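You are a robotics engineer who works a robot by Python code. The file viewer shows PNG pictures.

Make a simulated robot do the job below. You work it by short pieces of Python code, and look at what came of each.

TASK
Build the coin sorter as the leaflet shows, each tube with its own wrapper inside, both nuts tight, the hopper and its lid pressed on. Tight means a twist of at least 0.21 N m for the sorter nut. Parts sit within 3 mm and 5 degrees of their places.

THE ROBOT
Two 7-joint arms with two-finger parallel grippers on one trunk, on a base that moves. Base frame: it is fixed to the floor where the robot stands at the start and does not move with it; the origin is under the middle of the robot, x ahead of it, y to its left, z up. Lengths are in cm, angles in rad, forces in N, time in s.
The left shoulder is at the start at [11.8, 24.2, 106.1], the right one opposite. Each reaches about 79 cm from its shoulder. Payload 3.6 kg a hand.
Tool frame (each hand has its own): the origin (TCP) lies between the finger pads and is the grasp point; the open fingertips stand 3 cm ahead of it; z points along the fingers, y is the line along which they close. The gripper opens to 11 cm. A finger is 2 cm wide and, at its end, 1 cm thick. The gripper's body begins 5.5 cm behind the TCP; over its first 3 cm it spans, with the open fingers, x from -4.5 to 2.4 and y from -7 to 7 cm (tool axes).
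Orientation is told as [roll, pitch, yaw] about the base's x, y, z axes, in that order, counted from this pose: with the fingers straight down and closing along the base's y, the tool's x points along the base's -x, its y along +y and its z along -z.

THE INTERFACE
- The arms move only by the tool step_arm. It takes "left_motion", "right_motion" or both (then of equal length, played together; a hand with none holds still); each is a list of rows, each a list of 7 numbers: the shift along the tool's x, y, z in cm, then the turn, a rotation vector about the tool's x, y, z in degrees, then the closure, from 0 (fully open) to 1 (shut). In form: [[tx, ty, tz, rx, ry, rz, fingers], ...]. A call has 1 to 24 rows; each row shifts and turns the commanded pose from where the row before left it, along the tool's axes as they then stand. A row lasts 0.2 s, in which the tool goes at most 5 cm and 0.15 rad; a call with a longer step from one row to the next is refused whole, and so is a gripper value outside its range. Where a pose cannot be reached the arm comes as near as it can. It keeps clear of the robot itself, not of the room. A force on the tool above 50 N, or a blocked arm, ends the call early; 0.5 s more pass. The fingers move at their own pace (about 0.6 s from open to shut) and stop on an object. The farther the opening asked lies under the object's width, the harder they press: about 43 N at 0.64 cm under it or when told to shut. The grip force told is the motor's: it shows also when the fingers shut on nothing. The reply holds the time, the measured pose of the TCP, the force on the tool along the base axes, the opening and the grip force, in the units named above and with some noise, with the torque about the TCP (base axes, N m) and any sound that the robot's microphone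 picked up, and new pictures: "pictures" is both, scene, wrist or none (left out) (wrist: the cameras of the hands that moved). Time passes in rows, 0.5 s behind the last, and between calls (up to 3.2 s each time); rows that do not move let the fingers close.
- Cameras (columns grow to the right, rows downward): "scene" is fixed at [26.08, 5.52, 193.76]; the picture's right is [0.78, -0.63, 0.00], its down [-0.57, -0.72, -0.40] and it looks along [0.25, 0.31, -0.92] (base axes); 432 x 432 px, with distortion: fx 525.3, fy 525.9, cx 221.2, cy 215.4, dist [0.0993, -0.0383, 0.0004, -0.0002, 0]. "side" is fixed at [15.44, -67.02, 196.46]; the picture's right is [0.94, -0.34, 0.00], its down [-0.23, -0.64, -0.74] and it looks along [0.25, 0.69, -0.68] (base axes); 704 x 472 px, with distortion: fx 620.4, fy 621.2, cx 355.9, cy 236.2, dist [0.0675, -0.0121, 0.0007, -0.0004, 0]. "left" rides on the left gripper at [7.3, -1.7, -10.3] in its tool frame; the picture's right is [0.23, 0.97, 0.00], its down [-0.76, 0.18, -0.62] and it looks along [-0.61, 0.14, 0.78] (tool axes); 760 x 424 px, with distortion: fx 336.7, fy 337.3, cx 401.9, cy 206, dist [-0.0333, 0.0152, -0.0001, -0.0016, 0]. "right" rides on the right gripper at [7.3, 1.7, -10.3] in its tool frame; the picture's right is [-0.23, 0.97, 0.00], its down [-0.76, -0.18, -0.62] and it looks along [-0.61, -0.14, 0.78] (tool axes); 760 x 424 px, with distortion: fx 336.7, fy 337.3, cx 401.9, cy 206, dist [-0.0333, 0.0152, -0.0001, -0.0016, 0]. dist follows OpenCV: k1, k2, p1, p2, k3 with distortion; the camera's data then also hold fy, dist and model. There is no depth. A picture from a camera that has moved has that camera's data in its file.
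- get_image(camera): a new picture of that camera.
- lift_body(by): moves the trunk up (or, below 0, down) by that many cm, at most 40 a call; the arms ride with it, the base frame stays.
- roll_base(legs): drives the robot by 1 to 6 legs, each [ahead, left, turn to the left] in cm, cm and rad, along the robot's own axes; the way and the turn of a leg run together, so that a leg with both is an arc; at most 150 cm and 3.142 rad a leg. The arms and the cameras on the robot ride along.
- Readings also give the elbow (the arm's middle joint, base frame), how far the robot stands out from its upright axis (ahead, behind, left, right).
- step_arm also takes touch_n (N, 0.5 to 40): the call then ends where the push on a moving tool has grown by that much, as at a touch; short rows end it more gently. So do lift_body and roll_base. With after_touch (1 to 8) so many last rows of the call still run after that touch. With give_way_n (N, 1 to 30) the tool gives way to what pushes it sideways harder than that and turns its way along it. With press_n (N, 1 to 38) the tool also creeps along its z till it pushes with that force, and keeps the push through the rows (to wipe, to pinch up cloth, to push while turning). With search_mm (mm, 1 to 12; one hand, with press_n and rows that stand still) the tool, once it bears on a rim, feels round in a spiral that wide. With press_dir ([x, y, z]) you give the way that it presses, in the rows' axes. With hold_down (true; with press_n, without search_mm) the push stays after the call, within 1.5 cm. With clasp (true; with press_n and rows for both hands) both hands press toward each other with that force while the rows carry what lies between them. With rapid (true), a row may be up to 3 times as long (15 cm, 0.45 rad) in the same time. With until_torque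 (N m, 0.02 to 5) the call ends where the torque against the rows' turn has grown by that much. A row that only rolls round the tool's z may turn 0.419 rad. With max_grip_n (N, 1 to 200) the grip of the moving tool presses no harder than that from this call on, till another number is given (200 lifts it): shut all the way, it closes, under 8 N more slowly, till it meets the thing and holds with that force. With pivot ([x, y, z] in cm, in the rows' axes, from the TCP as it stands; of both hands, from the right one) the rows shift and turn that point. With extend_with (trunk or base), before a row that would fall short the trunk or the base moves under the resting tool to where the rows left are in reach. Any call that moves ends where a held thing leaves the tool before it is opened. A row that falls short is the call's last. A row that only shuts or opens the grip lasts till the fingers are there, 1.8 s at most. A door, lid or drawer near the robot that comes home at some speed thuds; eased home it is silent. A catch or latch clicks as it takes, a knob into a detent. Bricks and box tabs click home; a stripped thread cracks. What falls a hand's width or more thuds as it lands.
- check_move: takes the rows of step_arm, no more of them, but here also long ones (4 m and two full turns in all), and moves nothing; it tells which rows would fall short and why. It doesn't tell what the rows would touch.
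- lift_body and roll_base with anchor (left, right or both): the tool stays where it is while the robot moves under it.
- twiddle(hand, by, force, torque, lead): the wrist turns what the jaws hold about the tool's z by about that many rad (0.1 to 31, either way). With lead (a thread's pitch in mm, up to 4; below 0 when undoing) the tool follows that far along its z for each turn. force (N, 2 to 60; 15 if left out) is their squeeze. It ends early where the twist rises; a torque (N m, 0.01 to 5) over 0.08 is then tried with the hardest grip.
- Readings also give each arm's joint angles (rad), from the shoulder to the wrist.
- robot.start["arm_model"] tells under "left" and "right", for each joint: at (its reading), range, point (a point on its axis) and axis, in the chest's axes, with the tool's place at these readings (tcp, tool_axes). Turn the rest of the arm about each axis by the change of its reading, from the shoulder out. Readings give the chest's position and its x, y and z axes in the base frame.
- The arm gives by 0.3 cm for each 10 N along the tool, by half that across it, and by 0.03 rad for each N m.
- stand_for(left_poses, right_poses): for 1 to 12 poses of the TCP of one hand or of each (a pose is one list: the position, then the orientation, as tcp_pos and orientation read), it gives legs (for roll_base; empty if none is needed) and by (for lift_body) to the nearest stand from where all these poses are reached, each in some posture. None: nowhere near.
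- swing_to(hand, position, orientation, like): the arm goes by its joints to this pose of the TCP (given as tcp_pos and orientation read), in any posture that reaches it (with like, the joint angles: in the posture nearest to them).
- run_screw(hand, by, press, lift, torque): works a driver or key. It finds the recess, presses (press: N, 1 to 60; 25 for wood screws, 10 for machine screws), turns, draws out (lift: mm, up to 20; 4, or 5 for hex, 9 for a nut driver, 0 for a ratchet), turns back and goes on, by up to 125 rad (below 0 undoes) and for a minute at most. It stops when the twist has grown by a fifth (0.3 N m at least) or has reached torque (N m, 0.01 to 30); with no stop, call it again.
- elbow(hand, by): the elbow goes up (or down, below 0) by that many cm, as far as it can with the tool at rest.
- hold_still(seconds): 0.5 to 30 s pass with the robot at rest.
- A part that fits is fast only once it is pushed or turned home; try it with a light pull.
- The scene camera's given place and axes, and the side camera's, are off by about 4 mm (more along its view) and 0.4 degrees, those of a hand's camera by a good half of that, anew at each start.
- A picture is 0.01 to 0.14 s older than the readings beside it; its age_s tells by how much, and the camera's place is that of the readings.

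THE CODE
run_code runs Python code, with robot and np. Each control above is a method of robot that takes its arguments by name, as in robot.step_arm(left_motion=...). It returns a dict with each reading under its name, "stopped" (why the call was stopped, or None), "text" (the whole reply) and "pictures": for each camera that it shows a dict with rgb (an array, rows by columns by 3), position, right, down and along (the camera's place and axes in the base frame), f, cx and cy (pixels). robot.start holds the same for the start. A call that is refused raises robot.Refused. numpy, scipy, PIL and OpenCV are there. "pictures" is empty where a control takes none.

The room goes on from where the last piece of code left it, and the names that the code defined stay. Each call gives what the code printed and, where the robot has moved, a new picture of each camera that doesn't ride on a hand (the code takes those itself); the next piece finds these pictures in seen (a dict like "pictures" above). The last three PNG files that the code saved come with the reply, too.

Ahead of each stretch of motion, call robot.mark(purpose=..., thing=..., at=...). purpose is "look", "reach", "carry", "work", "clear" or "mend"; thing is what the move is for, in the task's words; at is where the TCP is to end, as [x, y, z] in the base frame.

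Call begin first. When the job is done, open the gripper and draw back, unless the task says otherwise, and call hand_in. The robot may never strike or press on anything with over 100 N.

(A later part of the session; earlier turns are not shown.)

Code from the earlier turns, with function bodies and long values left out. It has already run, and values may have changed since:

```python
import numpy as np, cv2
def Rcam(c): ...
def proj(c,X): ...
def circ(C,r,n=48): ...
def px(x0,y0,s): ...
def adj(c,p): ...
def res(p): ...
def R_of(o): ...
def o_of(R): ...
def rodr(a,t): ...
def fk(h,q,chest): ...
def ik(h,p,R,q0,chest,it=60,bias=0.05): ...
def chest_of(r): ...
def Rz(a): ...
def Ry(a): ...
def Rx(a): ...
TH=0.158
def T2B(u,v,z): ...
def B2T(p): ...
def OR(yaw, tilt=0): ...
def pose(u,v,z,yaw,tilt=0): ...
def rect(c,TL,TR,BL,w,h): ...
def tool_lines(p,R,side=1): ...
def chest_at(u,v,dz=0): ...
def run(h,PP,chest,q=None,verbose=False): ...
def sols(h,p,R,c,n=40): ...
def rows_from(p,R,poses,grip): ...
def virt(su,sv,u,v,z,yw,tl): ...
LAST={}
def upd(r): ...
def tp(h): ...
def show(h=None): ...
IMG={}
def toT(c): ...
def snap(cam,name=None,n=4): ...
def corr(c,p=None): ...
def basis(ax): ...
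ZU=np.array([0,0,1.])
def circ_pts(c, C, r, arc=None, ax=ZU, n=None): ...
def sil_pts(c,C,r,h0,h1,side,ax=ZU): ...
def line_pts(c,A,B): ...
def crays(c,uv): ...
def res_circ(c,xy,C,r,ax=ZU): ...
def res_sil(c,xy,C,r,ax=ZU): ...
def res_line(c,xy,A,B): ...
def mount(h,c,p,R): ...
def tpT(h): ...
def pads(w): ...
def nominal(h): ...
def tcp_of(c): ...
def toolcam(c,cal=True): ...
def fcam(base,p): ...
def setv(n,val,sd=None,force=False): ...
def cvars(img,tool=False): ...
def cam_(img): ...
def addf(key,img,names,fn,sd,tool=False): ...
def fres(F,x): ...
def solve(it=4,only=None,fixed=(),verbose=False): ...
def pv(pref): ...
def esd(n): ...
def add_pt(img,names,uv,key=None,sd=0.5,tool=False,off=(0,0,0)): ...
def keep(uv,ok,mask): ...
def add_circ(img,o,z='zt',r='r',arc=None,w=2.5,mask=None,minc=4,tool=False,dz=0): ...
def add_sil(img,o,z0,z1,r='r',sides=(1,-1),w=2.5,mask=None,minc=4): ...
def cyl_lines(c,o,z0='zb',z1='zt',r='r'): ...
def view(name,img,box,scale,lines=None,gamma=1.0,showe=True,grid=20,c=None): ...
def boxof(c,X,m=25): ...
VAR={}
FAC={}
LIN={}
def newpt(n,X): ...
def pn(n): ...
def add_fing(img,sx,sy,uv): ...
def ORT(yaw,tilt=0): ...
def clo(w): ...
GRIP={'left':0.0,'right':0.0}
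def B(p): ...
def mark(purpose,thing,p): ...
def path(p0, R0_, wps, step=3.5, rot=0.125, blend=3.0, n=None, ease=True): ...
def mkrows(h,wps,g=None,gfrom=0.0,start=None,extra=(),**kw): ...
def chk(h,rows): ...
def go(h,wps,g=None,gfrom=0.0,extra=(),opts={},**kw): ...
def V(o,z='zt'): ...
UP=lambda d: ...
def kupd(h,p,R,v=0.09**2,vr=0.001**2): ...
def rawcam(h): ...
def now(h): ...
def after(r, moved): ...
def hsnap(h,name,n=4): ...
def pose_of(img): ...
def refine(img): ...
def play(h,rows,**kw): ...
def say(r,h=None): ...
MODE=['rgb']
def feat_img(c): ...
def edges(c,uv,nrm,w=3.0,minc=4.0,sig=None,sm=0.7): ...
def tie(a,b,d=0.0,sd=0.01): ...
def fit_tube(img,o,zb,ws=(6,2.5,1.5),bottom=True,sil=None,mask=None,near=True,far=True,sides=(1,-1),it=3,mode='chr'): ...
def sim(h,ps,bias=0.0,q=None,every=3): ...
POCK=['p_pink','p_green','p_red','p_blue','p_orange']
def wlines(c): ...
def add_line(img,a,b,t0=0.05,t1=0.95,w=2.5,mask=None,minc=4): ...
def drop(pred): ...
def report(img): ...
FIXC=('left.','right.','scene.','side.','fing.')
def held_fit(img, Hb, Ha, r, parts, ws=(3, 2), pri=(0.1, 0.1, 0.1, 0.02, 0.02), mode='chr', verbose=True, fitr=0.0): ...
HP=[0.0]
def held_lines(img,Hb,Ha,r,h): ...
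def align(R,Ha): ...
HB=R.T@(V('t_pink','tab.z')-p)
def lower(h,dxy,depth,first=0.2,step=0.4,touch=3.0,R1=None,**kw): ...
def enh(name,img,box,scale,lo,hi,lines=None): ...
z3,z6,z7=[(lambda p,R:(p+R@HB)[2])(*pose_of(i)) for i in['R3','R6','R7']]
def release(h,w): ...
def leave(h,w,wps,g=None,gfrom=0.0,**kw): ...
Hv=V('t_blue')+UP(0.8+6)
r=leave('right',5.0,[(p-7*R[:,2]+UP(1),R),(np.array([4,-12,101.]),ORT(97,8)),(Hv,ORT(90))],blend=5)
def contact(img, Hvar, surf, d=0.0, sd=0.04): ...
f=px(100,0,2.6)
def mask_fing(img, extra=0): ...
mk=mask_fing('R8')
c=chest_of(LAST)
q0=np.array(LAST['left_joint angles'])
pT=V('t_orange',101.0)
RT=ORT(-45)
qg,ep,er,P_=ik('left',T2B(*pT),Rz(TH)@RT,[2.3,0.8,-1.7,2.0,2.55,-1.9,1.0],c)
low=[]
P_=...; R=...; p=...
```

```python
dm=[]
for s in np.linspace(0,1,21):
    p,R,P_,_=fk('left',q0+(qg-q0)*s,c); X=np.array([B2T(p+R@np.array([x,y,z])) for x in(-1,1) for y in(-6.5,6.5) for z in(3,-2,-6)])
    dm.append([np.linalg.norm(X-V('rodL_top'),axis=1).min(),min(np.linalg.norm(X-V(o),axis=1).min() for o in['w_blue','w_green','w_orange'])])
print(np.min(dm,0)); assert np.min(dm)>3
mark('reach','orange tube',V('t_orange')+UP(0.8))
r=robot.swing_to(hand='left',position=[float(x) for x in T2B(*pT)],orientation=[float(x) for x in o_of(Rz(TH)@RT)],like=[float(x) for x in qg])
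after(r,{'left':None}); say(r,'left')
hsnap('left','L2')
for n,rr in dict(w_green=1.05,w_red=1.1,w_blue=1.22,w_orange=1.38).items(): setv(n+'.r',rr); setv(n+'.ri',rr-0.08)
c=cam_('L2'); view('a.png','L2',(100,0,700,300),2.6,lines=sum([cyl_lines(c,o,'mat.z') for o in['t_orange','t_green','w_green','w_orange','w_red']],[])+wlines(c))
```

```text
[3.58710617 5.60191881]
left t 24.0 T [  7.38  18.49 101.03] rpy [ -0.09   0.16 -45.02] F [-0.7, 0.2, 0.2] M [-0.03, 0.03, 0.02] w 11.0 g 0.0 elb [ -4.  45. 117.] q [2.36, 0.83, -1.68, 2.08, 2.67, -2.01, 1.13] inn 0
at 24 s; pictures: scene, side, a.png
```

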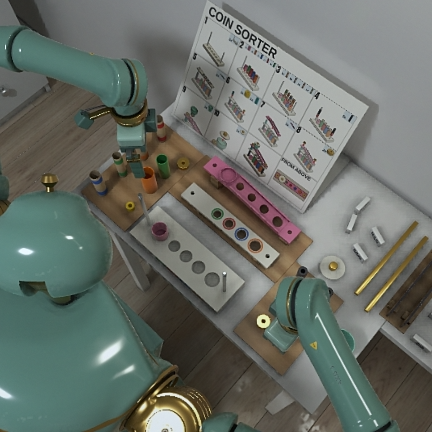

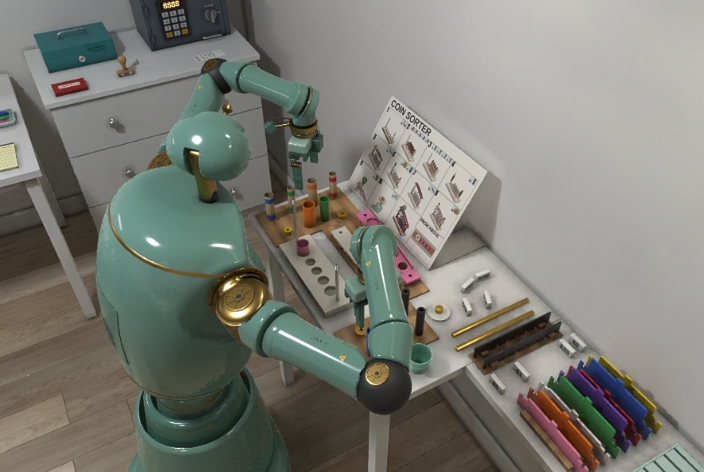

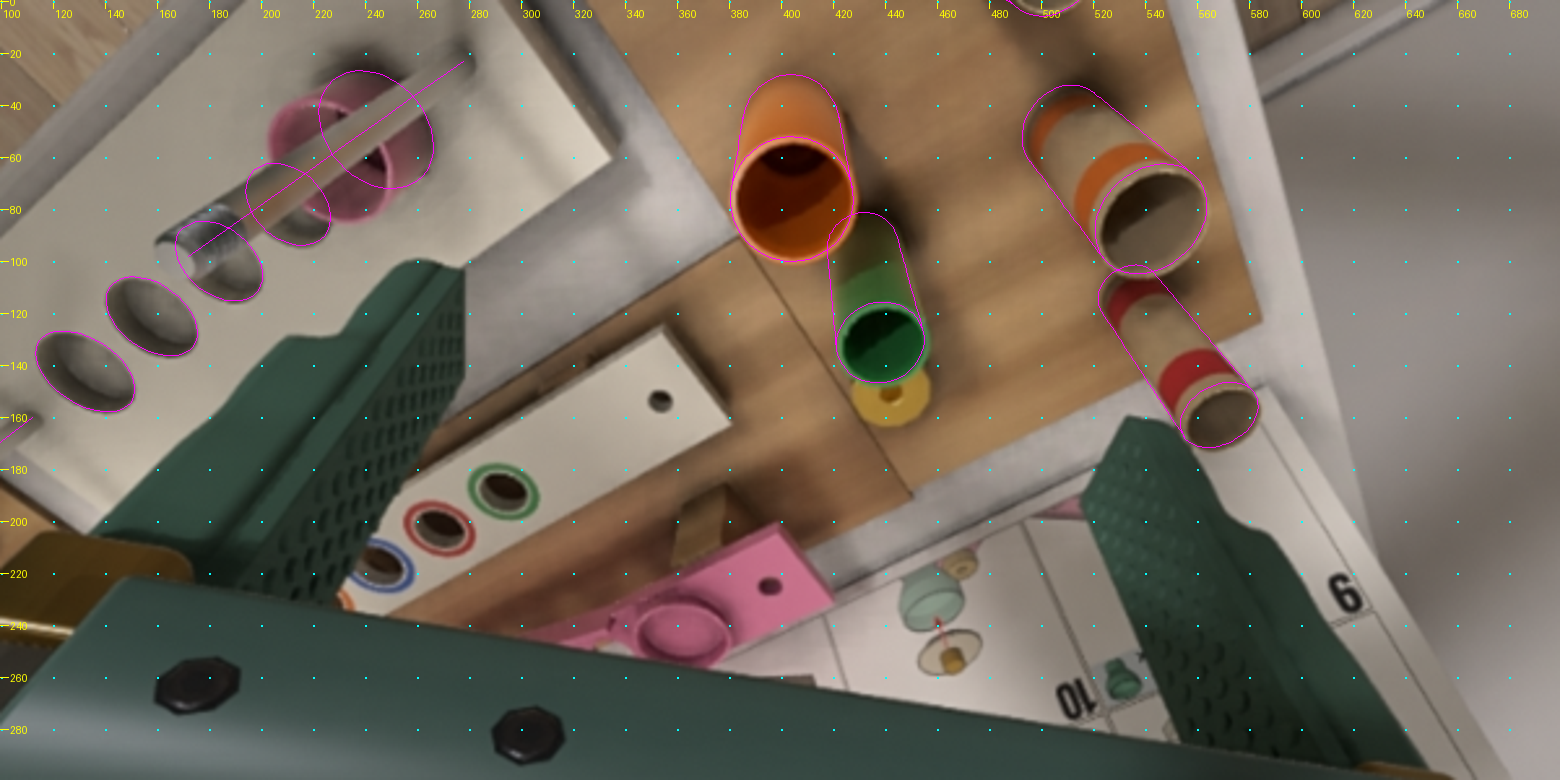

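```python
f=px(100,0,2.6); mk=mask_fing('L2')
for n,XY in dict(g_L=(660,401),g_green=(503,491),g_red=(440,528),r_L=(770,586),b_FL=(615,159),nut1=(891,394)).items(): add_pt('L2',pn(n),f(*XY),sd=0.7)
for n in ['p_blue','p_orange']: add_circ('L2',n,w=2.5)
solve(3)
fit_tube('L2','t_orange','mat.z',ws=(3,2),mask=mk); fit_tube('L2','t_green','mat.z',ws=(3,2),mask=mk,bottom=False,sil=(84,87.5))
for o in['w_orange','w_red']: fit_tube('L2',o,'mat.z',ws=(3,2),mask=mk,bottom=False,sil=(83,88.5),mode='rgb',far=False)
for im in ['L1','L0','R4']:
    mk2=mask_fing(im)
    fit_tube(im,'t_orange','mat.z',ws=(2,),mask=mk2,near=im!='R4',sides=(1,-1) if im!='R4' else ())
    fit_tube(im,'t_green','mat.z',ws=(2,),mask=mk2,bottom=im=='R4',sil=(84,87.5),near=im!='R4')
for im in ['L1','L0']: fit_tube(im,'w_blue','mat.z',ws=(2.5,1.5),mask=mask_fing(im),bottom=False,sil=(83,88.5),mode='rgb',far=False)
fit_tube('L1','w_green','mat.z',ws=(2.5,1.5),mask=mask_fing('L1'),bottom=False,sil=(83,88.5),mode='rgb',far=False)
add_circ('L2','g_L',w=1.5); add_line('L2','b_FL','b_FR',0.02,0.17)
solve(4); report('L2')
for k in ['tab','mat','base','tube','wrap','left','right','L2','t_orange','t_green','w_orange','w_red','w_blue','w_green','H']+POCK: pv(k)
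view('a.png','L2',(360,10,600,190),6)
view('b.png','L2',(140,0,300,130),9,gamma=0.7)
```

```text
L2 {'pt:g_L.u': (2, 0.27, 0.28), 'pt:g_green.u': (2, 0.2, 0.23), 'pt:g_red.u': (2, 0.17, 0.23), 'pt:r_L.u': (2, 0.1, 0.14), 'pt:b_FL.u': (2, -0.45, 0.74), 'pt:nut1.u': (2, -0.26, 0.27), 'c:p_blue:zt:r': (40, 0.03, 0.09), 'c:p_orange:zt:r': (42, -0.03, 0.1), 's:t_orange:r:1': (12, 0.38, 0.44), 's:t_orange:r:-1': (12, 0.24, 0.35), 'c:t_orange:mat.z:r': (20, 0.09, 0.29), 'c:t_orange:zt:r': (27, -0.14, 0.2), 'c:t_orange:zt:ri': (27, 0.0, 0.09), 's:t_green:r:1': (9, -0.32, 0.43), 's:t_green:r:-1': (9, -1.38, 1.39), 'c:t_green:zt:r': (19, 0.2, 0.27), 'c:t_green:zt:ri': (20, -0.03, 0.21), 's:w_orange:r:1': (14, -0.16, 1.02), 's:w_orange:r:-1': (16, 0.11, 0.69), 'c:w_orange:zt:ri': (22, -0.01, 0.12), 's:w_red:r:1': (15, -0.21, 0.74), 's:w_red:r:-1': (19, 0.13, 0.77), 'c:w_red:zt:ri': (13, 0.02, 0.13), 'c:g_L:zt:r': (16, -0.08, 0.15), 'l:b_FL:b_FR': (14, -0.05, 0.09)}
tab z=80.067(0.081)
mat z=80.561(0.068)
base z=82.264(0.066) floor=81.162(0.068)
tube z=87.993(0.065)
wrap z=89.204(0.075)
left c0=-0.199(0.023) c1=-0.094(0.046) c2=0.255(0.060) c3=-0.006(0.001) c4=-0.002(0.001) c5=-0.003(0.001)
right c0=0.115(0.025) c1=0.003(0.047) c2=-0.534(0.052) c3=-0.000(0.001) c4=-0.003(0.001) c5=-0.001(0.001)
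L2 n0=-0.011(0.041) n1=-0.060(0.038) n2=0.066(0.043) n3=-0.000(0.001) n4=-0.000(0.001) n5=0.000(0.001)
t_orange u=7.323(0.033) v=18.407(0.040) zt=87.988(0.064) r=1.627(0.005) ri=1.490(0.007)
t_green u=12.119(0.035) v=18.469(0.041) zt=87.994(0.065) r=1.280(0.005) ri=1.160(0.008)
w_orange u=12.125(0.052) v=25.996(0.049) zt=89.197(0.081) r=1.334(0.010) ri=1.266(0.020)
w_red u=18.757(0.064) v=26.008(0.051) zt=89.189(0.081) r=1.089(0.010) ri=1.004(0.031)
w_blue u=-1.091(0.037) v=25.959(0.046) zt=89.237(0.071) r=1.186(0.007) ri=1.106(0.016)
w_green u=5.524(0.051) v=25.964(0.058) zt=89.194(0.081) r=1.020(0.010) ri=0.905(0.028)
H pink=5.180(0.065)
p_pink u=0.210(0.030) v=7.621(0.037) zt=82.259(0.066) r=1.726(0.005)
p_green u=0.237(0.029) v=3.416(0.035) zt=82.256(0.066) r=1.319(0.008)
p_red u=0.236(0.032) v=-0.174(0.036) zt=82.265(0.067) r=1.396(0.009)
p_blue u=0.245(0.030) v=-3.971(0.034) zt=82.264(0.067) r=1.501(0.007)
p_orange u=0.254(0.032) v=-8.071(0.036) zt=82.263(0.067) r=1.658(0.009)
at 24 s; pictures: a.png, b.png
```

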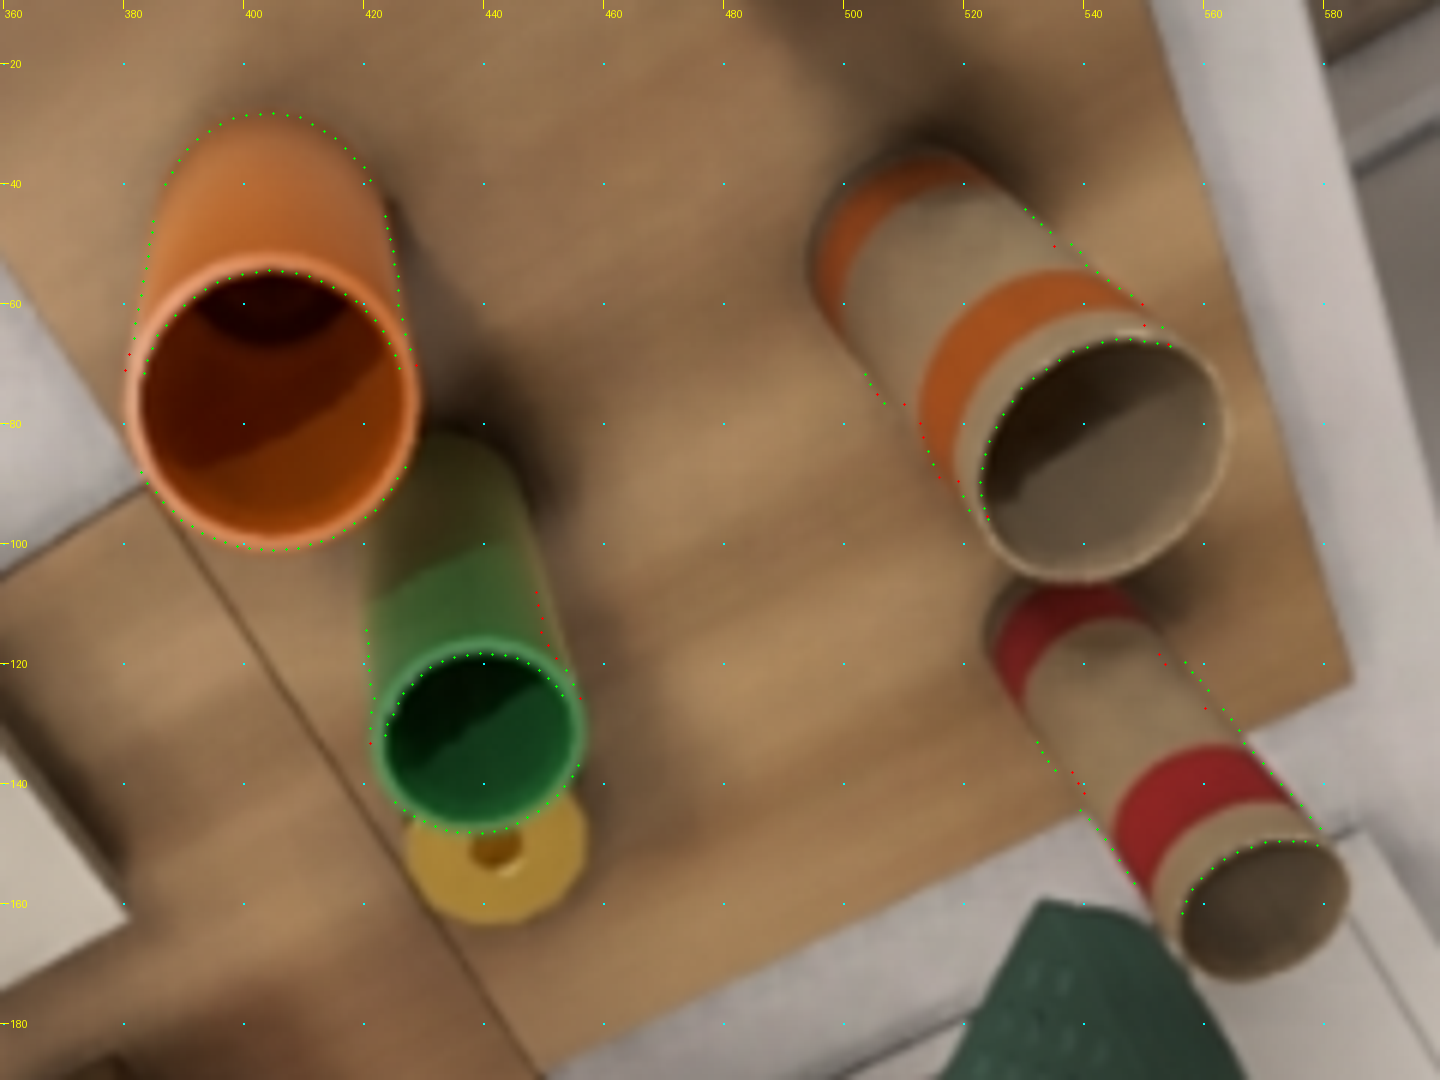

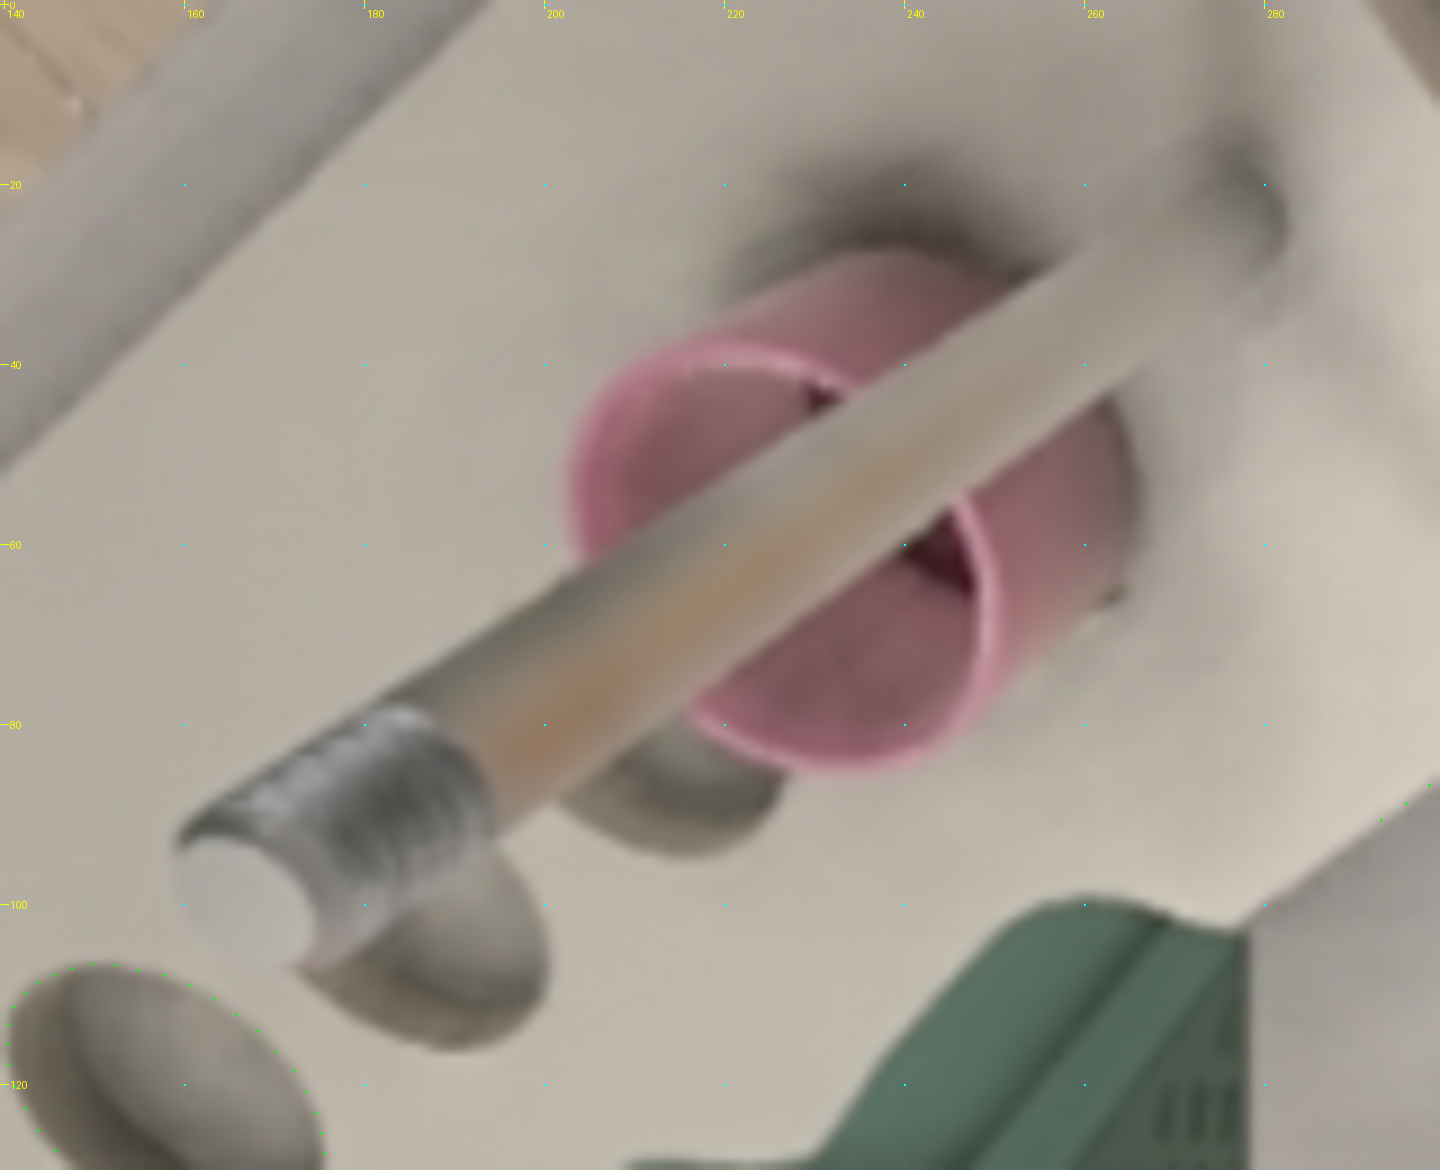

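```python
# the visible foot of a tube is not exactly the mat's height: give it its own variable
VAR['tube.foot']=VAR['mat.z']
for k,F in FAC.items():
    if k[1].startswith(('c:t_orange:mat.z','c:t_green:mat.z','c:t_blue:mat.z')): F['ov']=[('tube.foot' if n=='mat.z' else n) for n in F['ov']]
drop(lambda k:k==('L2','s:t_green:r:-1'))
solve(3); [pv(k) for k in ['tab','mat','tube','base','t_orange']]
refine('L2')
Pg=V('t_orange')+UP(0.8)
mark('reach','orange tube',Pg)
r=go('left',[(Pg,ORT(-45))],clo(5.0),step=2.8)
hsnap('left','L3a',2)
r=play('left',[[0,0,0,0,0,0,1.0]],max_grip_n=14)
hsnap('left','L3')
c=cam_('L3'); view('a.png','L3',(280,30,540,250),5.5,lines=cyl_lines(c,'t_orange','tube.foot')+cyl_lines(c,'t_green','tube.foot'))
```

```text
tab z=80.013(0.082)
mat z=80.364(0.089)
tube z=88.005(0.065) foot=80.601(0.068)
base z=82.267(0.066) floor=81.165(0.068)
t_orange u=7.318(0.033) v=18.413(0.040) zt=88.003(0.065) r=1.625(0.005) ri=1.487(0.007)
refine [-0.015 -0.009 -0.091]
6 rows -> [ 7.32 18.41 88.8 ]
left t 25.9 T [ 7.31 18.28 88.79] rpy [ -0.22  -0.29 -45.1 ] F [0.0, -0.3, 0.4] M [0.02, -0.01, 0.05] w 5.04 g 0.0 elb [ -3.  46. 110.] q [2.04, 0.87, -1.72, 2.2, 2.23, -1.8, 1.1] inn [-0.01 -0.22 -0.02]
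   + left_mean force [-0.11, -0.13, 0.02]
   + right_mean force [-0.11, -0.35, -0.05]
left t 27.9 T [ 7.31 18.26 88.81] rpy [ 3.000e-02 -2.100e-01 -4.507e+01] F [0.0, -0.9, -0.2] M [0.01, 0.03, 0.01] w 3.13 g 12.8 elb [ -3.  46. 110.] q [2.05, 0.86, -1.72, 2.2, 2.23, -1.8, 1.1] inn [-0.   -0.06  0.04]
at 28 s; pictures: scene, side, a.png
```

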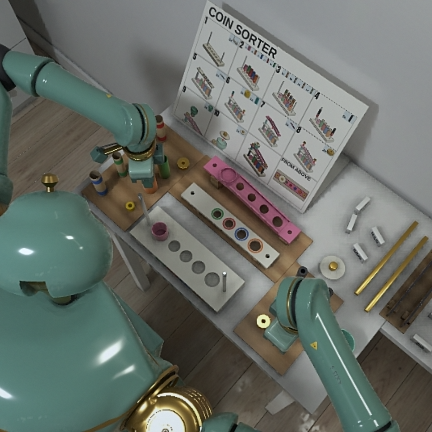

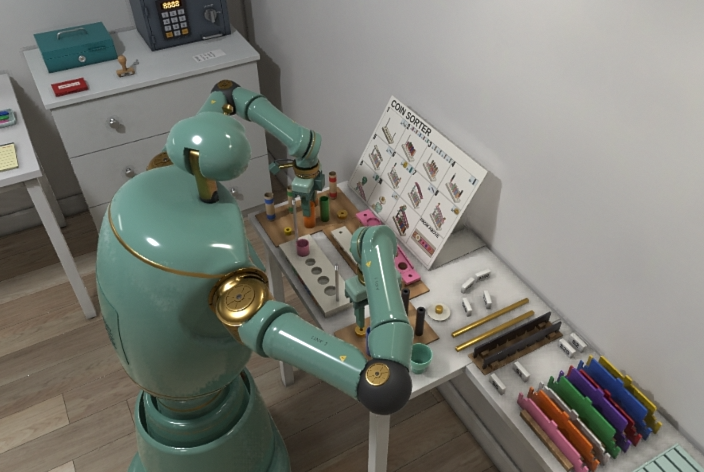

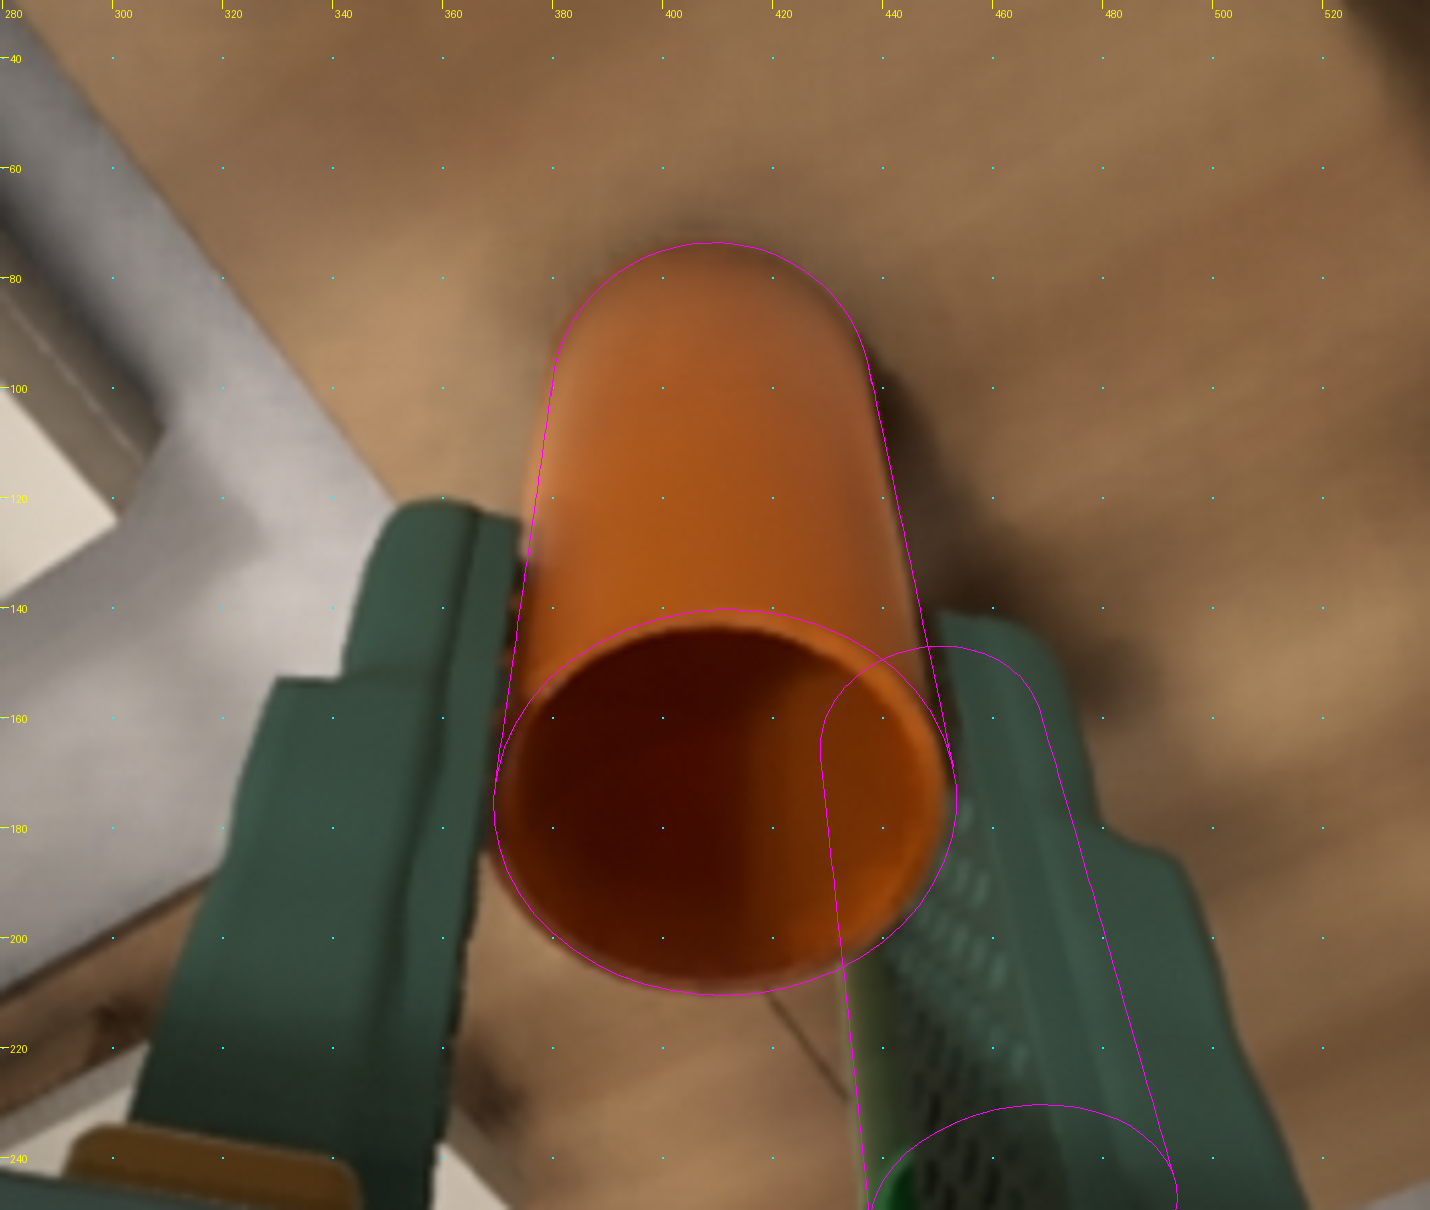

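```python
fit_tube('L3a','t_orange','tube.foot',ws=(3,2),mask=mask_fing('L3a'),sil=(81,84.5))
add_pt('L3a',pn('b_FL'),proj(cam_('L3a'),V('b_FL'))[0]) if False else None
add_line('L3a','b_FL','b_NL',0.03,0.3,w=3); add_line('L3a','b_FL','b_FR',0.02,0.15,w=3)
solve(3); report('L3a'); [pv(k) for k in ['t_orange','left','L3a','tube','mat']]
def held_init(img,o,zb='mat.z'):
    p,R=pose_of(img); return R.T@(V(o,zb)-p),R.T@ZU,VAR[o+'.zt']-VAR[zb]
HB,HA,hc=held_init('L3a','t_orange'); print(HB,HA,hc)
def tube_parts(o,hc,bottom=True):
    return [('sil',0.6,4.0,(1,-1)),('circ',hc,(130,230)),('circ',hc,(-60,60),VAR[o+'.ri'],'rgb')]+([('circ',0,(-70,70))] if bottom else [])
HP[0]=hc-1
held_fit('L3a',HB,HA,VAR['t_orange.r'],tube_parts('t_orange',hc,False),pri=(0.15,0.15,0.02,0.005,0.005))
b,ax=held_fit('L3',HB,HA,VAR['t_orange.r'],tube_parts('t_orange',hc,False),pri=(0.15,0.15,0.02,0.005,0.005))
HB,HA=b,ax
refine('L3a')
p0,R_0=now('left'); Rp=align(ORT(-90),HA); Ph=V('p_orange')+UP(1.2)-Rp@HB
mark('carry','orange tube',Ph-UP(2.4))
r=go('left',[(p0+[0,-0.3,6],R_0),(np.array([6,1,95.5]),ORT(-80)),(Ph+UP(2.5),Rp),(Ph,Rp)],blend=4)
hsnap('left','L4')
c=cam_('L4'); view('a.png','L4',(250,0,560,240),5,lines=wlines(c)+held_lines('L4',HB,HA,VAR['t_orange.r'],hc))
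```

```text
L3a {'s:t_orange:r:1': (14, 0.22, 0.26), 's:t_orange:r:-1': (14, 0.3, 0.32), 'c:t_orange:tube.foot:r': (30, -0.07, 0.41), 'c:t_orange:zt:r': (34, -0.09, 0.76), 'c:t_orange:zt:ri': (37, 0.01, 0.21), 'l:b_FL:b_NL': (17, -0.05, 0.11), 'l:b_FL:b_FR': (18, -0.05, 0.08)}
t_orange u=7.318(0.030) v=18.424(0.033) zt=87.984(0.062) r=1.635(0.004) ri=1.479(0.006)
left c0=-0.207(0.022) c1=-0.086(0.045) c2=0.256(0.056) c3=-0.005(0.001) c4=-0.002(0.001) c5=-0.002(0.001)
L3a n0=-0.020(0.031) n1=0.002(0.031) n2=-0.011(0.034) n3=0.001(0.001) n4=0.000(0.001) n5=0.001(0.001)
tube z=87.991(0.063) foot=80.628(0.065)
mat z=80.363(0.086)
[0.12771709 0.15127878 8.43272388] [-0.00437904 -0.00321427 -0.99998525] 7.621769861323941
held: d [ 0.059 -0.015 -0.006] tilt deg [0.38 0.12] r 1.635 res [('sil', 0.03, 0.11), ('sil', 0.07, 0.16), ('circ', -0.06, 0.73), ('circ', -0.02, 0.22)]
held: d [ 0.063 -0.115 -0.016] tilt deg [0.36 0.11] r 1.635 res [('sil', 0.14, 0.19), ('sil', 0.1, 0.12), ('circ', 0.03, 0.39), ('circ', -0.02, 0.34)]
refine [-0.017  0.016 -0.01 ]
12 rows -> [ 0.22 -8.15 91.88]
left t 30.8 T [ 0.22 -8.13 91.87] rpy [ -0.11  -0.34 -89.69] F [-0.8, -0.1, 0.1] M [0.01, -0.01, 0.02] w 3.13 g 12.8 elb [  6.  20. 112.] q [2.06, -0.01, -1.58, 1.86, 2.34, -1.81, 0.87] inn [-0.01  0.03 -0.02]
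at 31 s; pictures: scene, side, a.png
```

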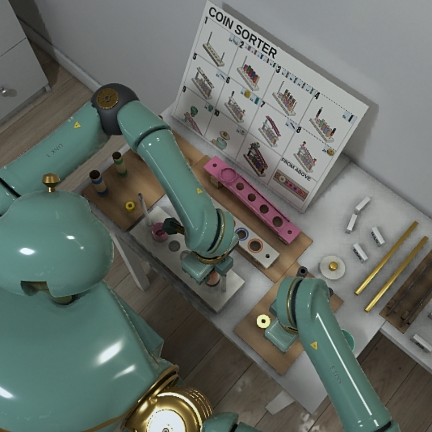

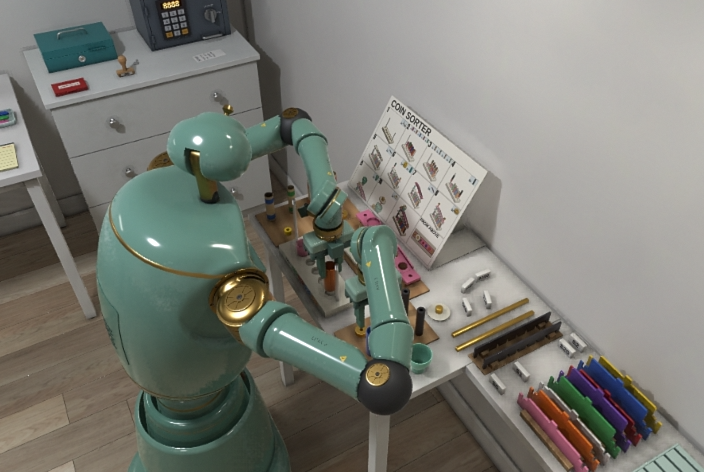

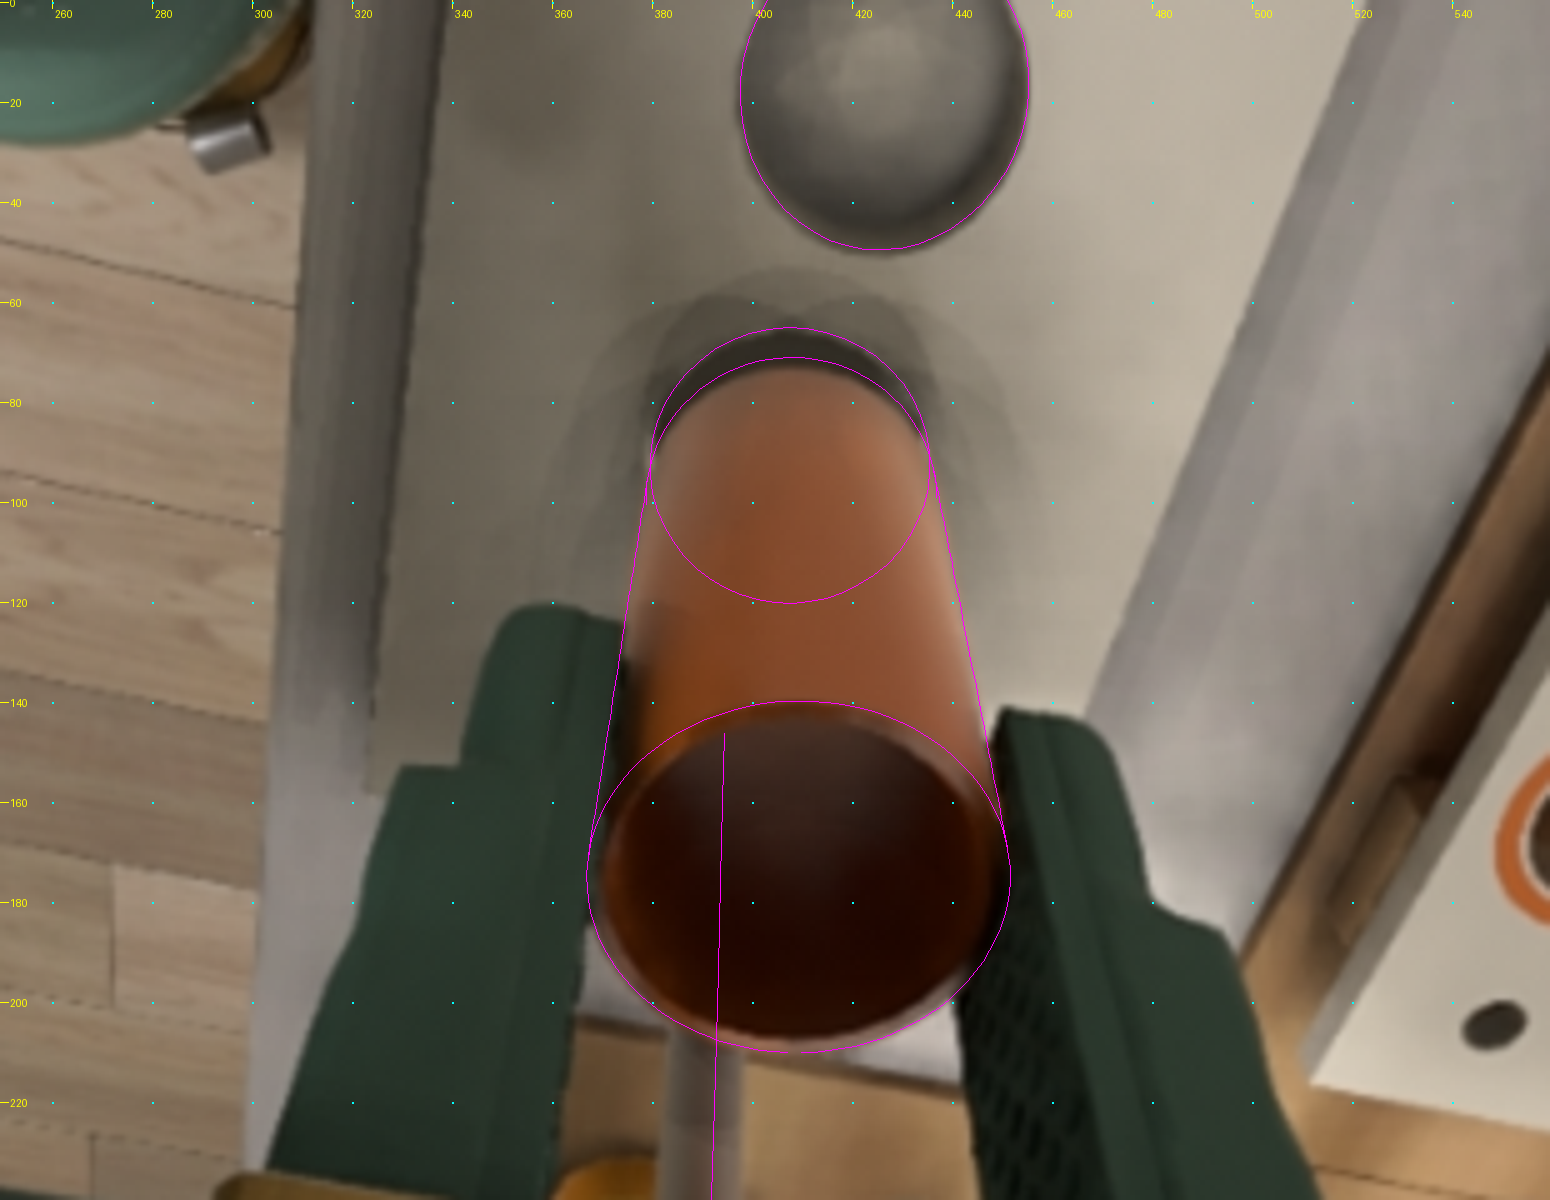

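```python
setv('g_R.r',0.45); setv('g_orange.ro',1.9)
for w in (3,1.5):
    add_circ('L4','p_blue',w=w); add_circ('L4','p_orange',w=w,arc=(-60,60)); add_circ('L4','g_R',w=w); add_line('L4','b_FL','b_FR',0.6,0.9,w=w,mask=mask_fing('L4')); add_line('L4','b_NL','b_NR',0.6,0.97,w=w,mask=mask_fing('L4'))
    solve(3)
report('L4'); [pv(k) for k in ['p_orange','p_blue','left','L4','base','g_R']]
FOOT=0.25
def tube_parts(o,hc,bottom=True):
    return [('sil',0.6,4.0,(1,-1)),('circ',hc,(130,230)),('circ',hc,(-60,60),VAR[o+'.ri'],'rgb')]+([('circ',FOOT,(-70,70))] if bottom else [])
HB0,HA0,hc=held_init('L3a','t_orange')
b,ax=held_fit('L4',HB0+[0,-0.1,0],HA0,VAR['t_orange.r'],tube_parts('t_orange',hc),pri=(0.15,0.15,0.02,0.01,0.005))
p,R=pose_of('L4'); print(b,'bottom - pocket',(p+R@b-V('p_orange')).round(3),'axis',(R@ax).round(4))
c=cam_('L4'); view('a.png','L4',(360,0,470,130),10,lines=held_lines('L4',b+ax*FOOT,ax,VAR['t_orange.r'],hc-FOOT),gamma=0.7)
```

```text
L4 {'c:p_blue:zt:r': (53, 0.12, 0.2), 'c:p_orange:zt:r': (28, 0.03, 0.25), 'c:g_R:zt:r': (17, 0.0, 0.08), 'l:b_FL:b_FR': (41, -0.02, 0.08), 'l:b_NL:b_NR': (41, -0.02, 0.14)}
p_orange u=0.236(0.028) v=-8.055(0.029) zt=82.273(0.063) r=1.659(0.008)
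p_blue u=0.239(0.026) v=-3.961(0.027) zt=82.276(0.063) r=1.509(0.005)
left c0=-0.206(0.021) c1=-0.089(0.045) c2=0.260(0.053) c3=-0.005(0.001) c4=-0.002(0.001) c5=-0.002(0.001)
L4 n0=0.013(0.032) n1=-0.052(0.036) n2=0.034(0.045) n3=0.000(0.001) n4=0.000(0.001) n5=-0.000(0.001)
base z=82.276(0.062) floor=81.171(0.064)
g_R u=12.380(0.044) v=-13.475(0.042) zt=82.476(0.064) r=0.451(0.009)
held: d [ 0.041 -0.013 -0.036] tilt deg [ 0.12 -0.01] r 1.635 res [('sil', 0.16, 0.18), ('sil', 0.1, 0.14), ('circ', 0.21, 0.2), ('circ', 0.05, 0.49), ('circ', -0.01, 0.11)]
[0.1657404  0.03888066 8.4032089 ] bottom - pocket [0.016 0.068 1.131] axis [-1.5e-03 -7.0e-04  1.0e+00]
at 31 s; pictures: a.png
```

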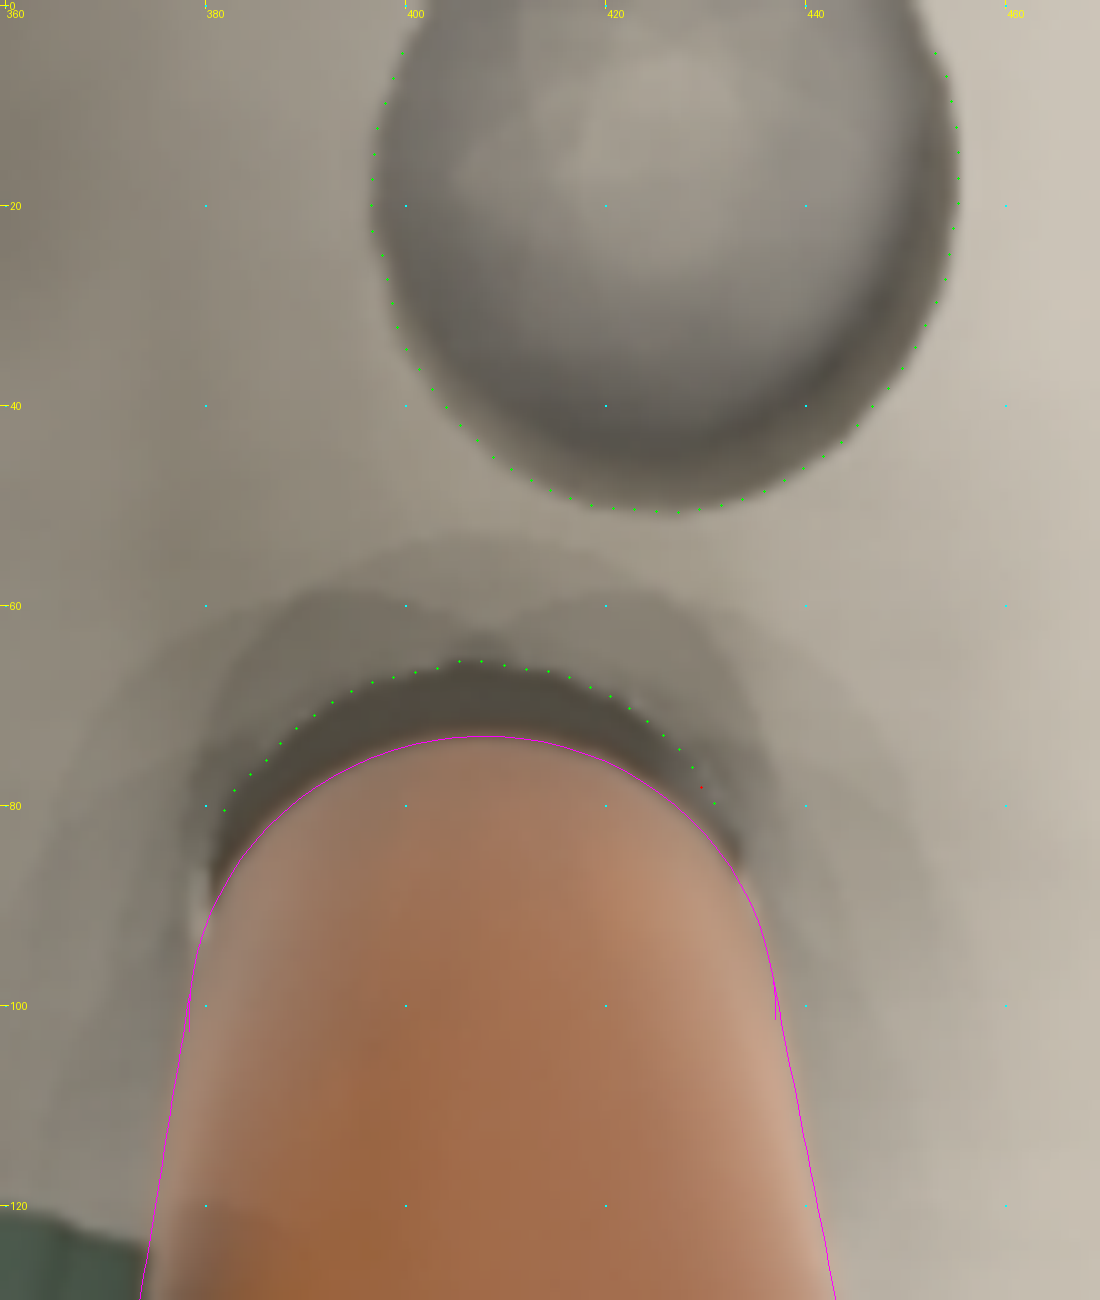

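```python
drop(lambda k:k==('L0','pt:rodL_top.u')); add_pt('L2',pn('rodL_top'),(166.8,99.7),sd=0.7); solve(3); pv('rodL_top'); pv('rodR_top')
refine('L4'); HB,HA=b,ax; p,R=now('left'); d=V('p_orange')-(p+R@HB)
r=lower('left',d[:2],-d[2]+1.2+0.35,first=0.4,step=0.4)
p,R=now('left'); print('bottom',p+R@HB)
hsnap('left','L5')
c=cam_('L5'); view('a.png','L5',(280,0,560,240),5,lines=wlines(c)+held_lines('L5',HB,HA,VAR['t_orange.r'],hc))
```

```text
rodL_top u=0.239(0.037) v=11.233(0.065) zt=97.623(0.092)
rodR_top u=0.347(0.115) v=-11.546(0.145) zt=94.412(0.282)
refine [ 0.009  0.022 -0.061]
   + stopped in row 7 (left hand) the force on the tool changed by as much as was asked; the commanded pose now lies on the row's line, as far along as the tool got
   STOPPED stopped in row 7 (left hand): the force on the tool changed by as much as was asked; the commanded pose now lies on the row's line, as far along as the tool got
left t 32.9 T [ 0.23 -8.3  89.39] rpy [-7.000e-02 -5.000e-01 -8.959e+01] F [-0.3, -0.5, 1.7] M [-0.02, 0.02, 0.01] w 3.13 g 13.1 elb [  6.  20. 110.] q [2.01, -0.02, -1.61, 1.86, 2.26, -1.78, 0.86] inn [-0.01  0.03 -0.02]
went [-0.   -0.19 -2.41]
bottom [ 0.25441182 -8.20518    80.9899671 ]
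at 33 s; pictures: scene, side, a.png
```

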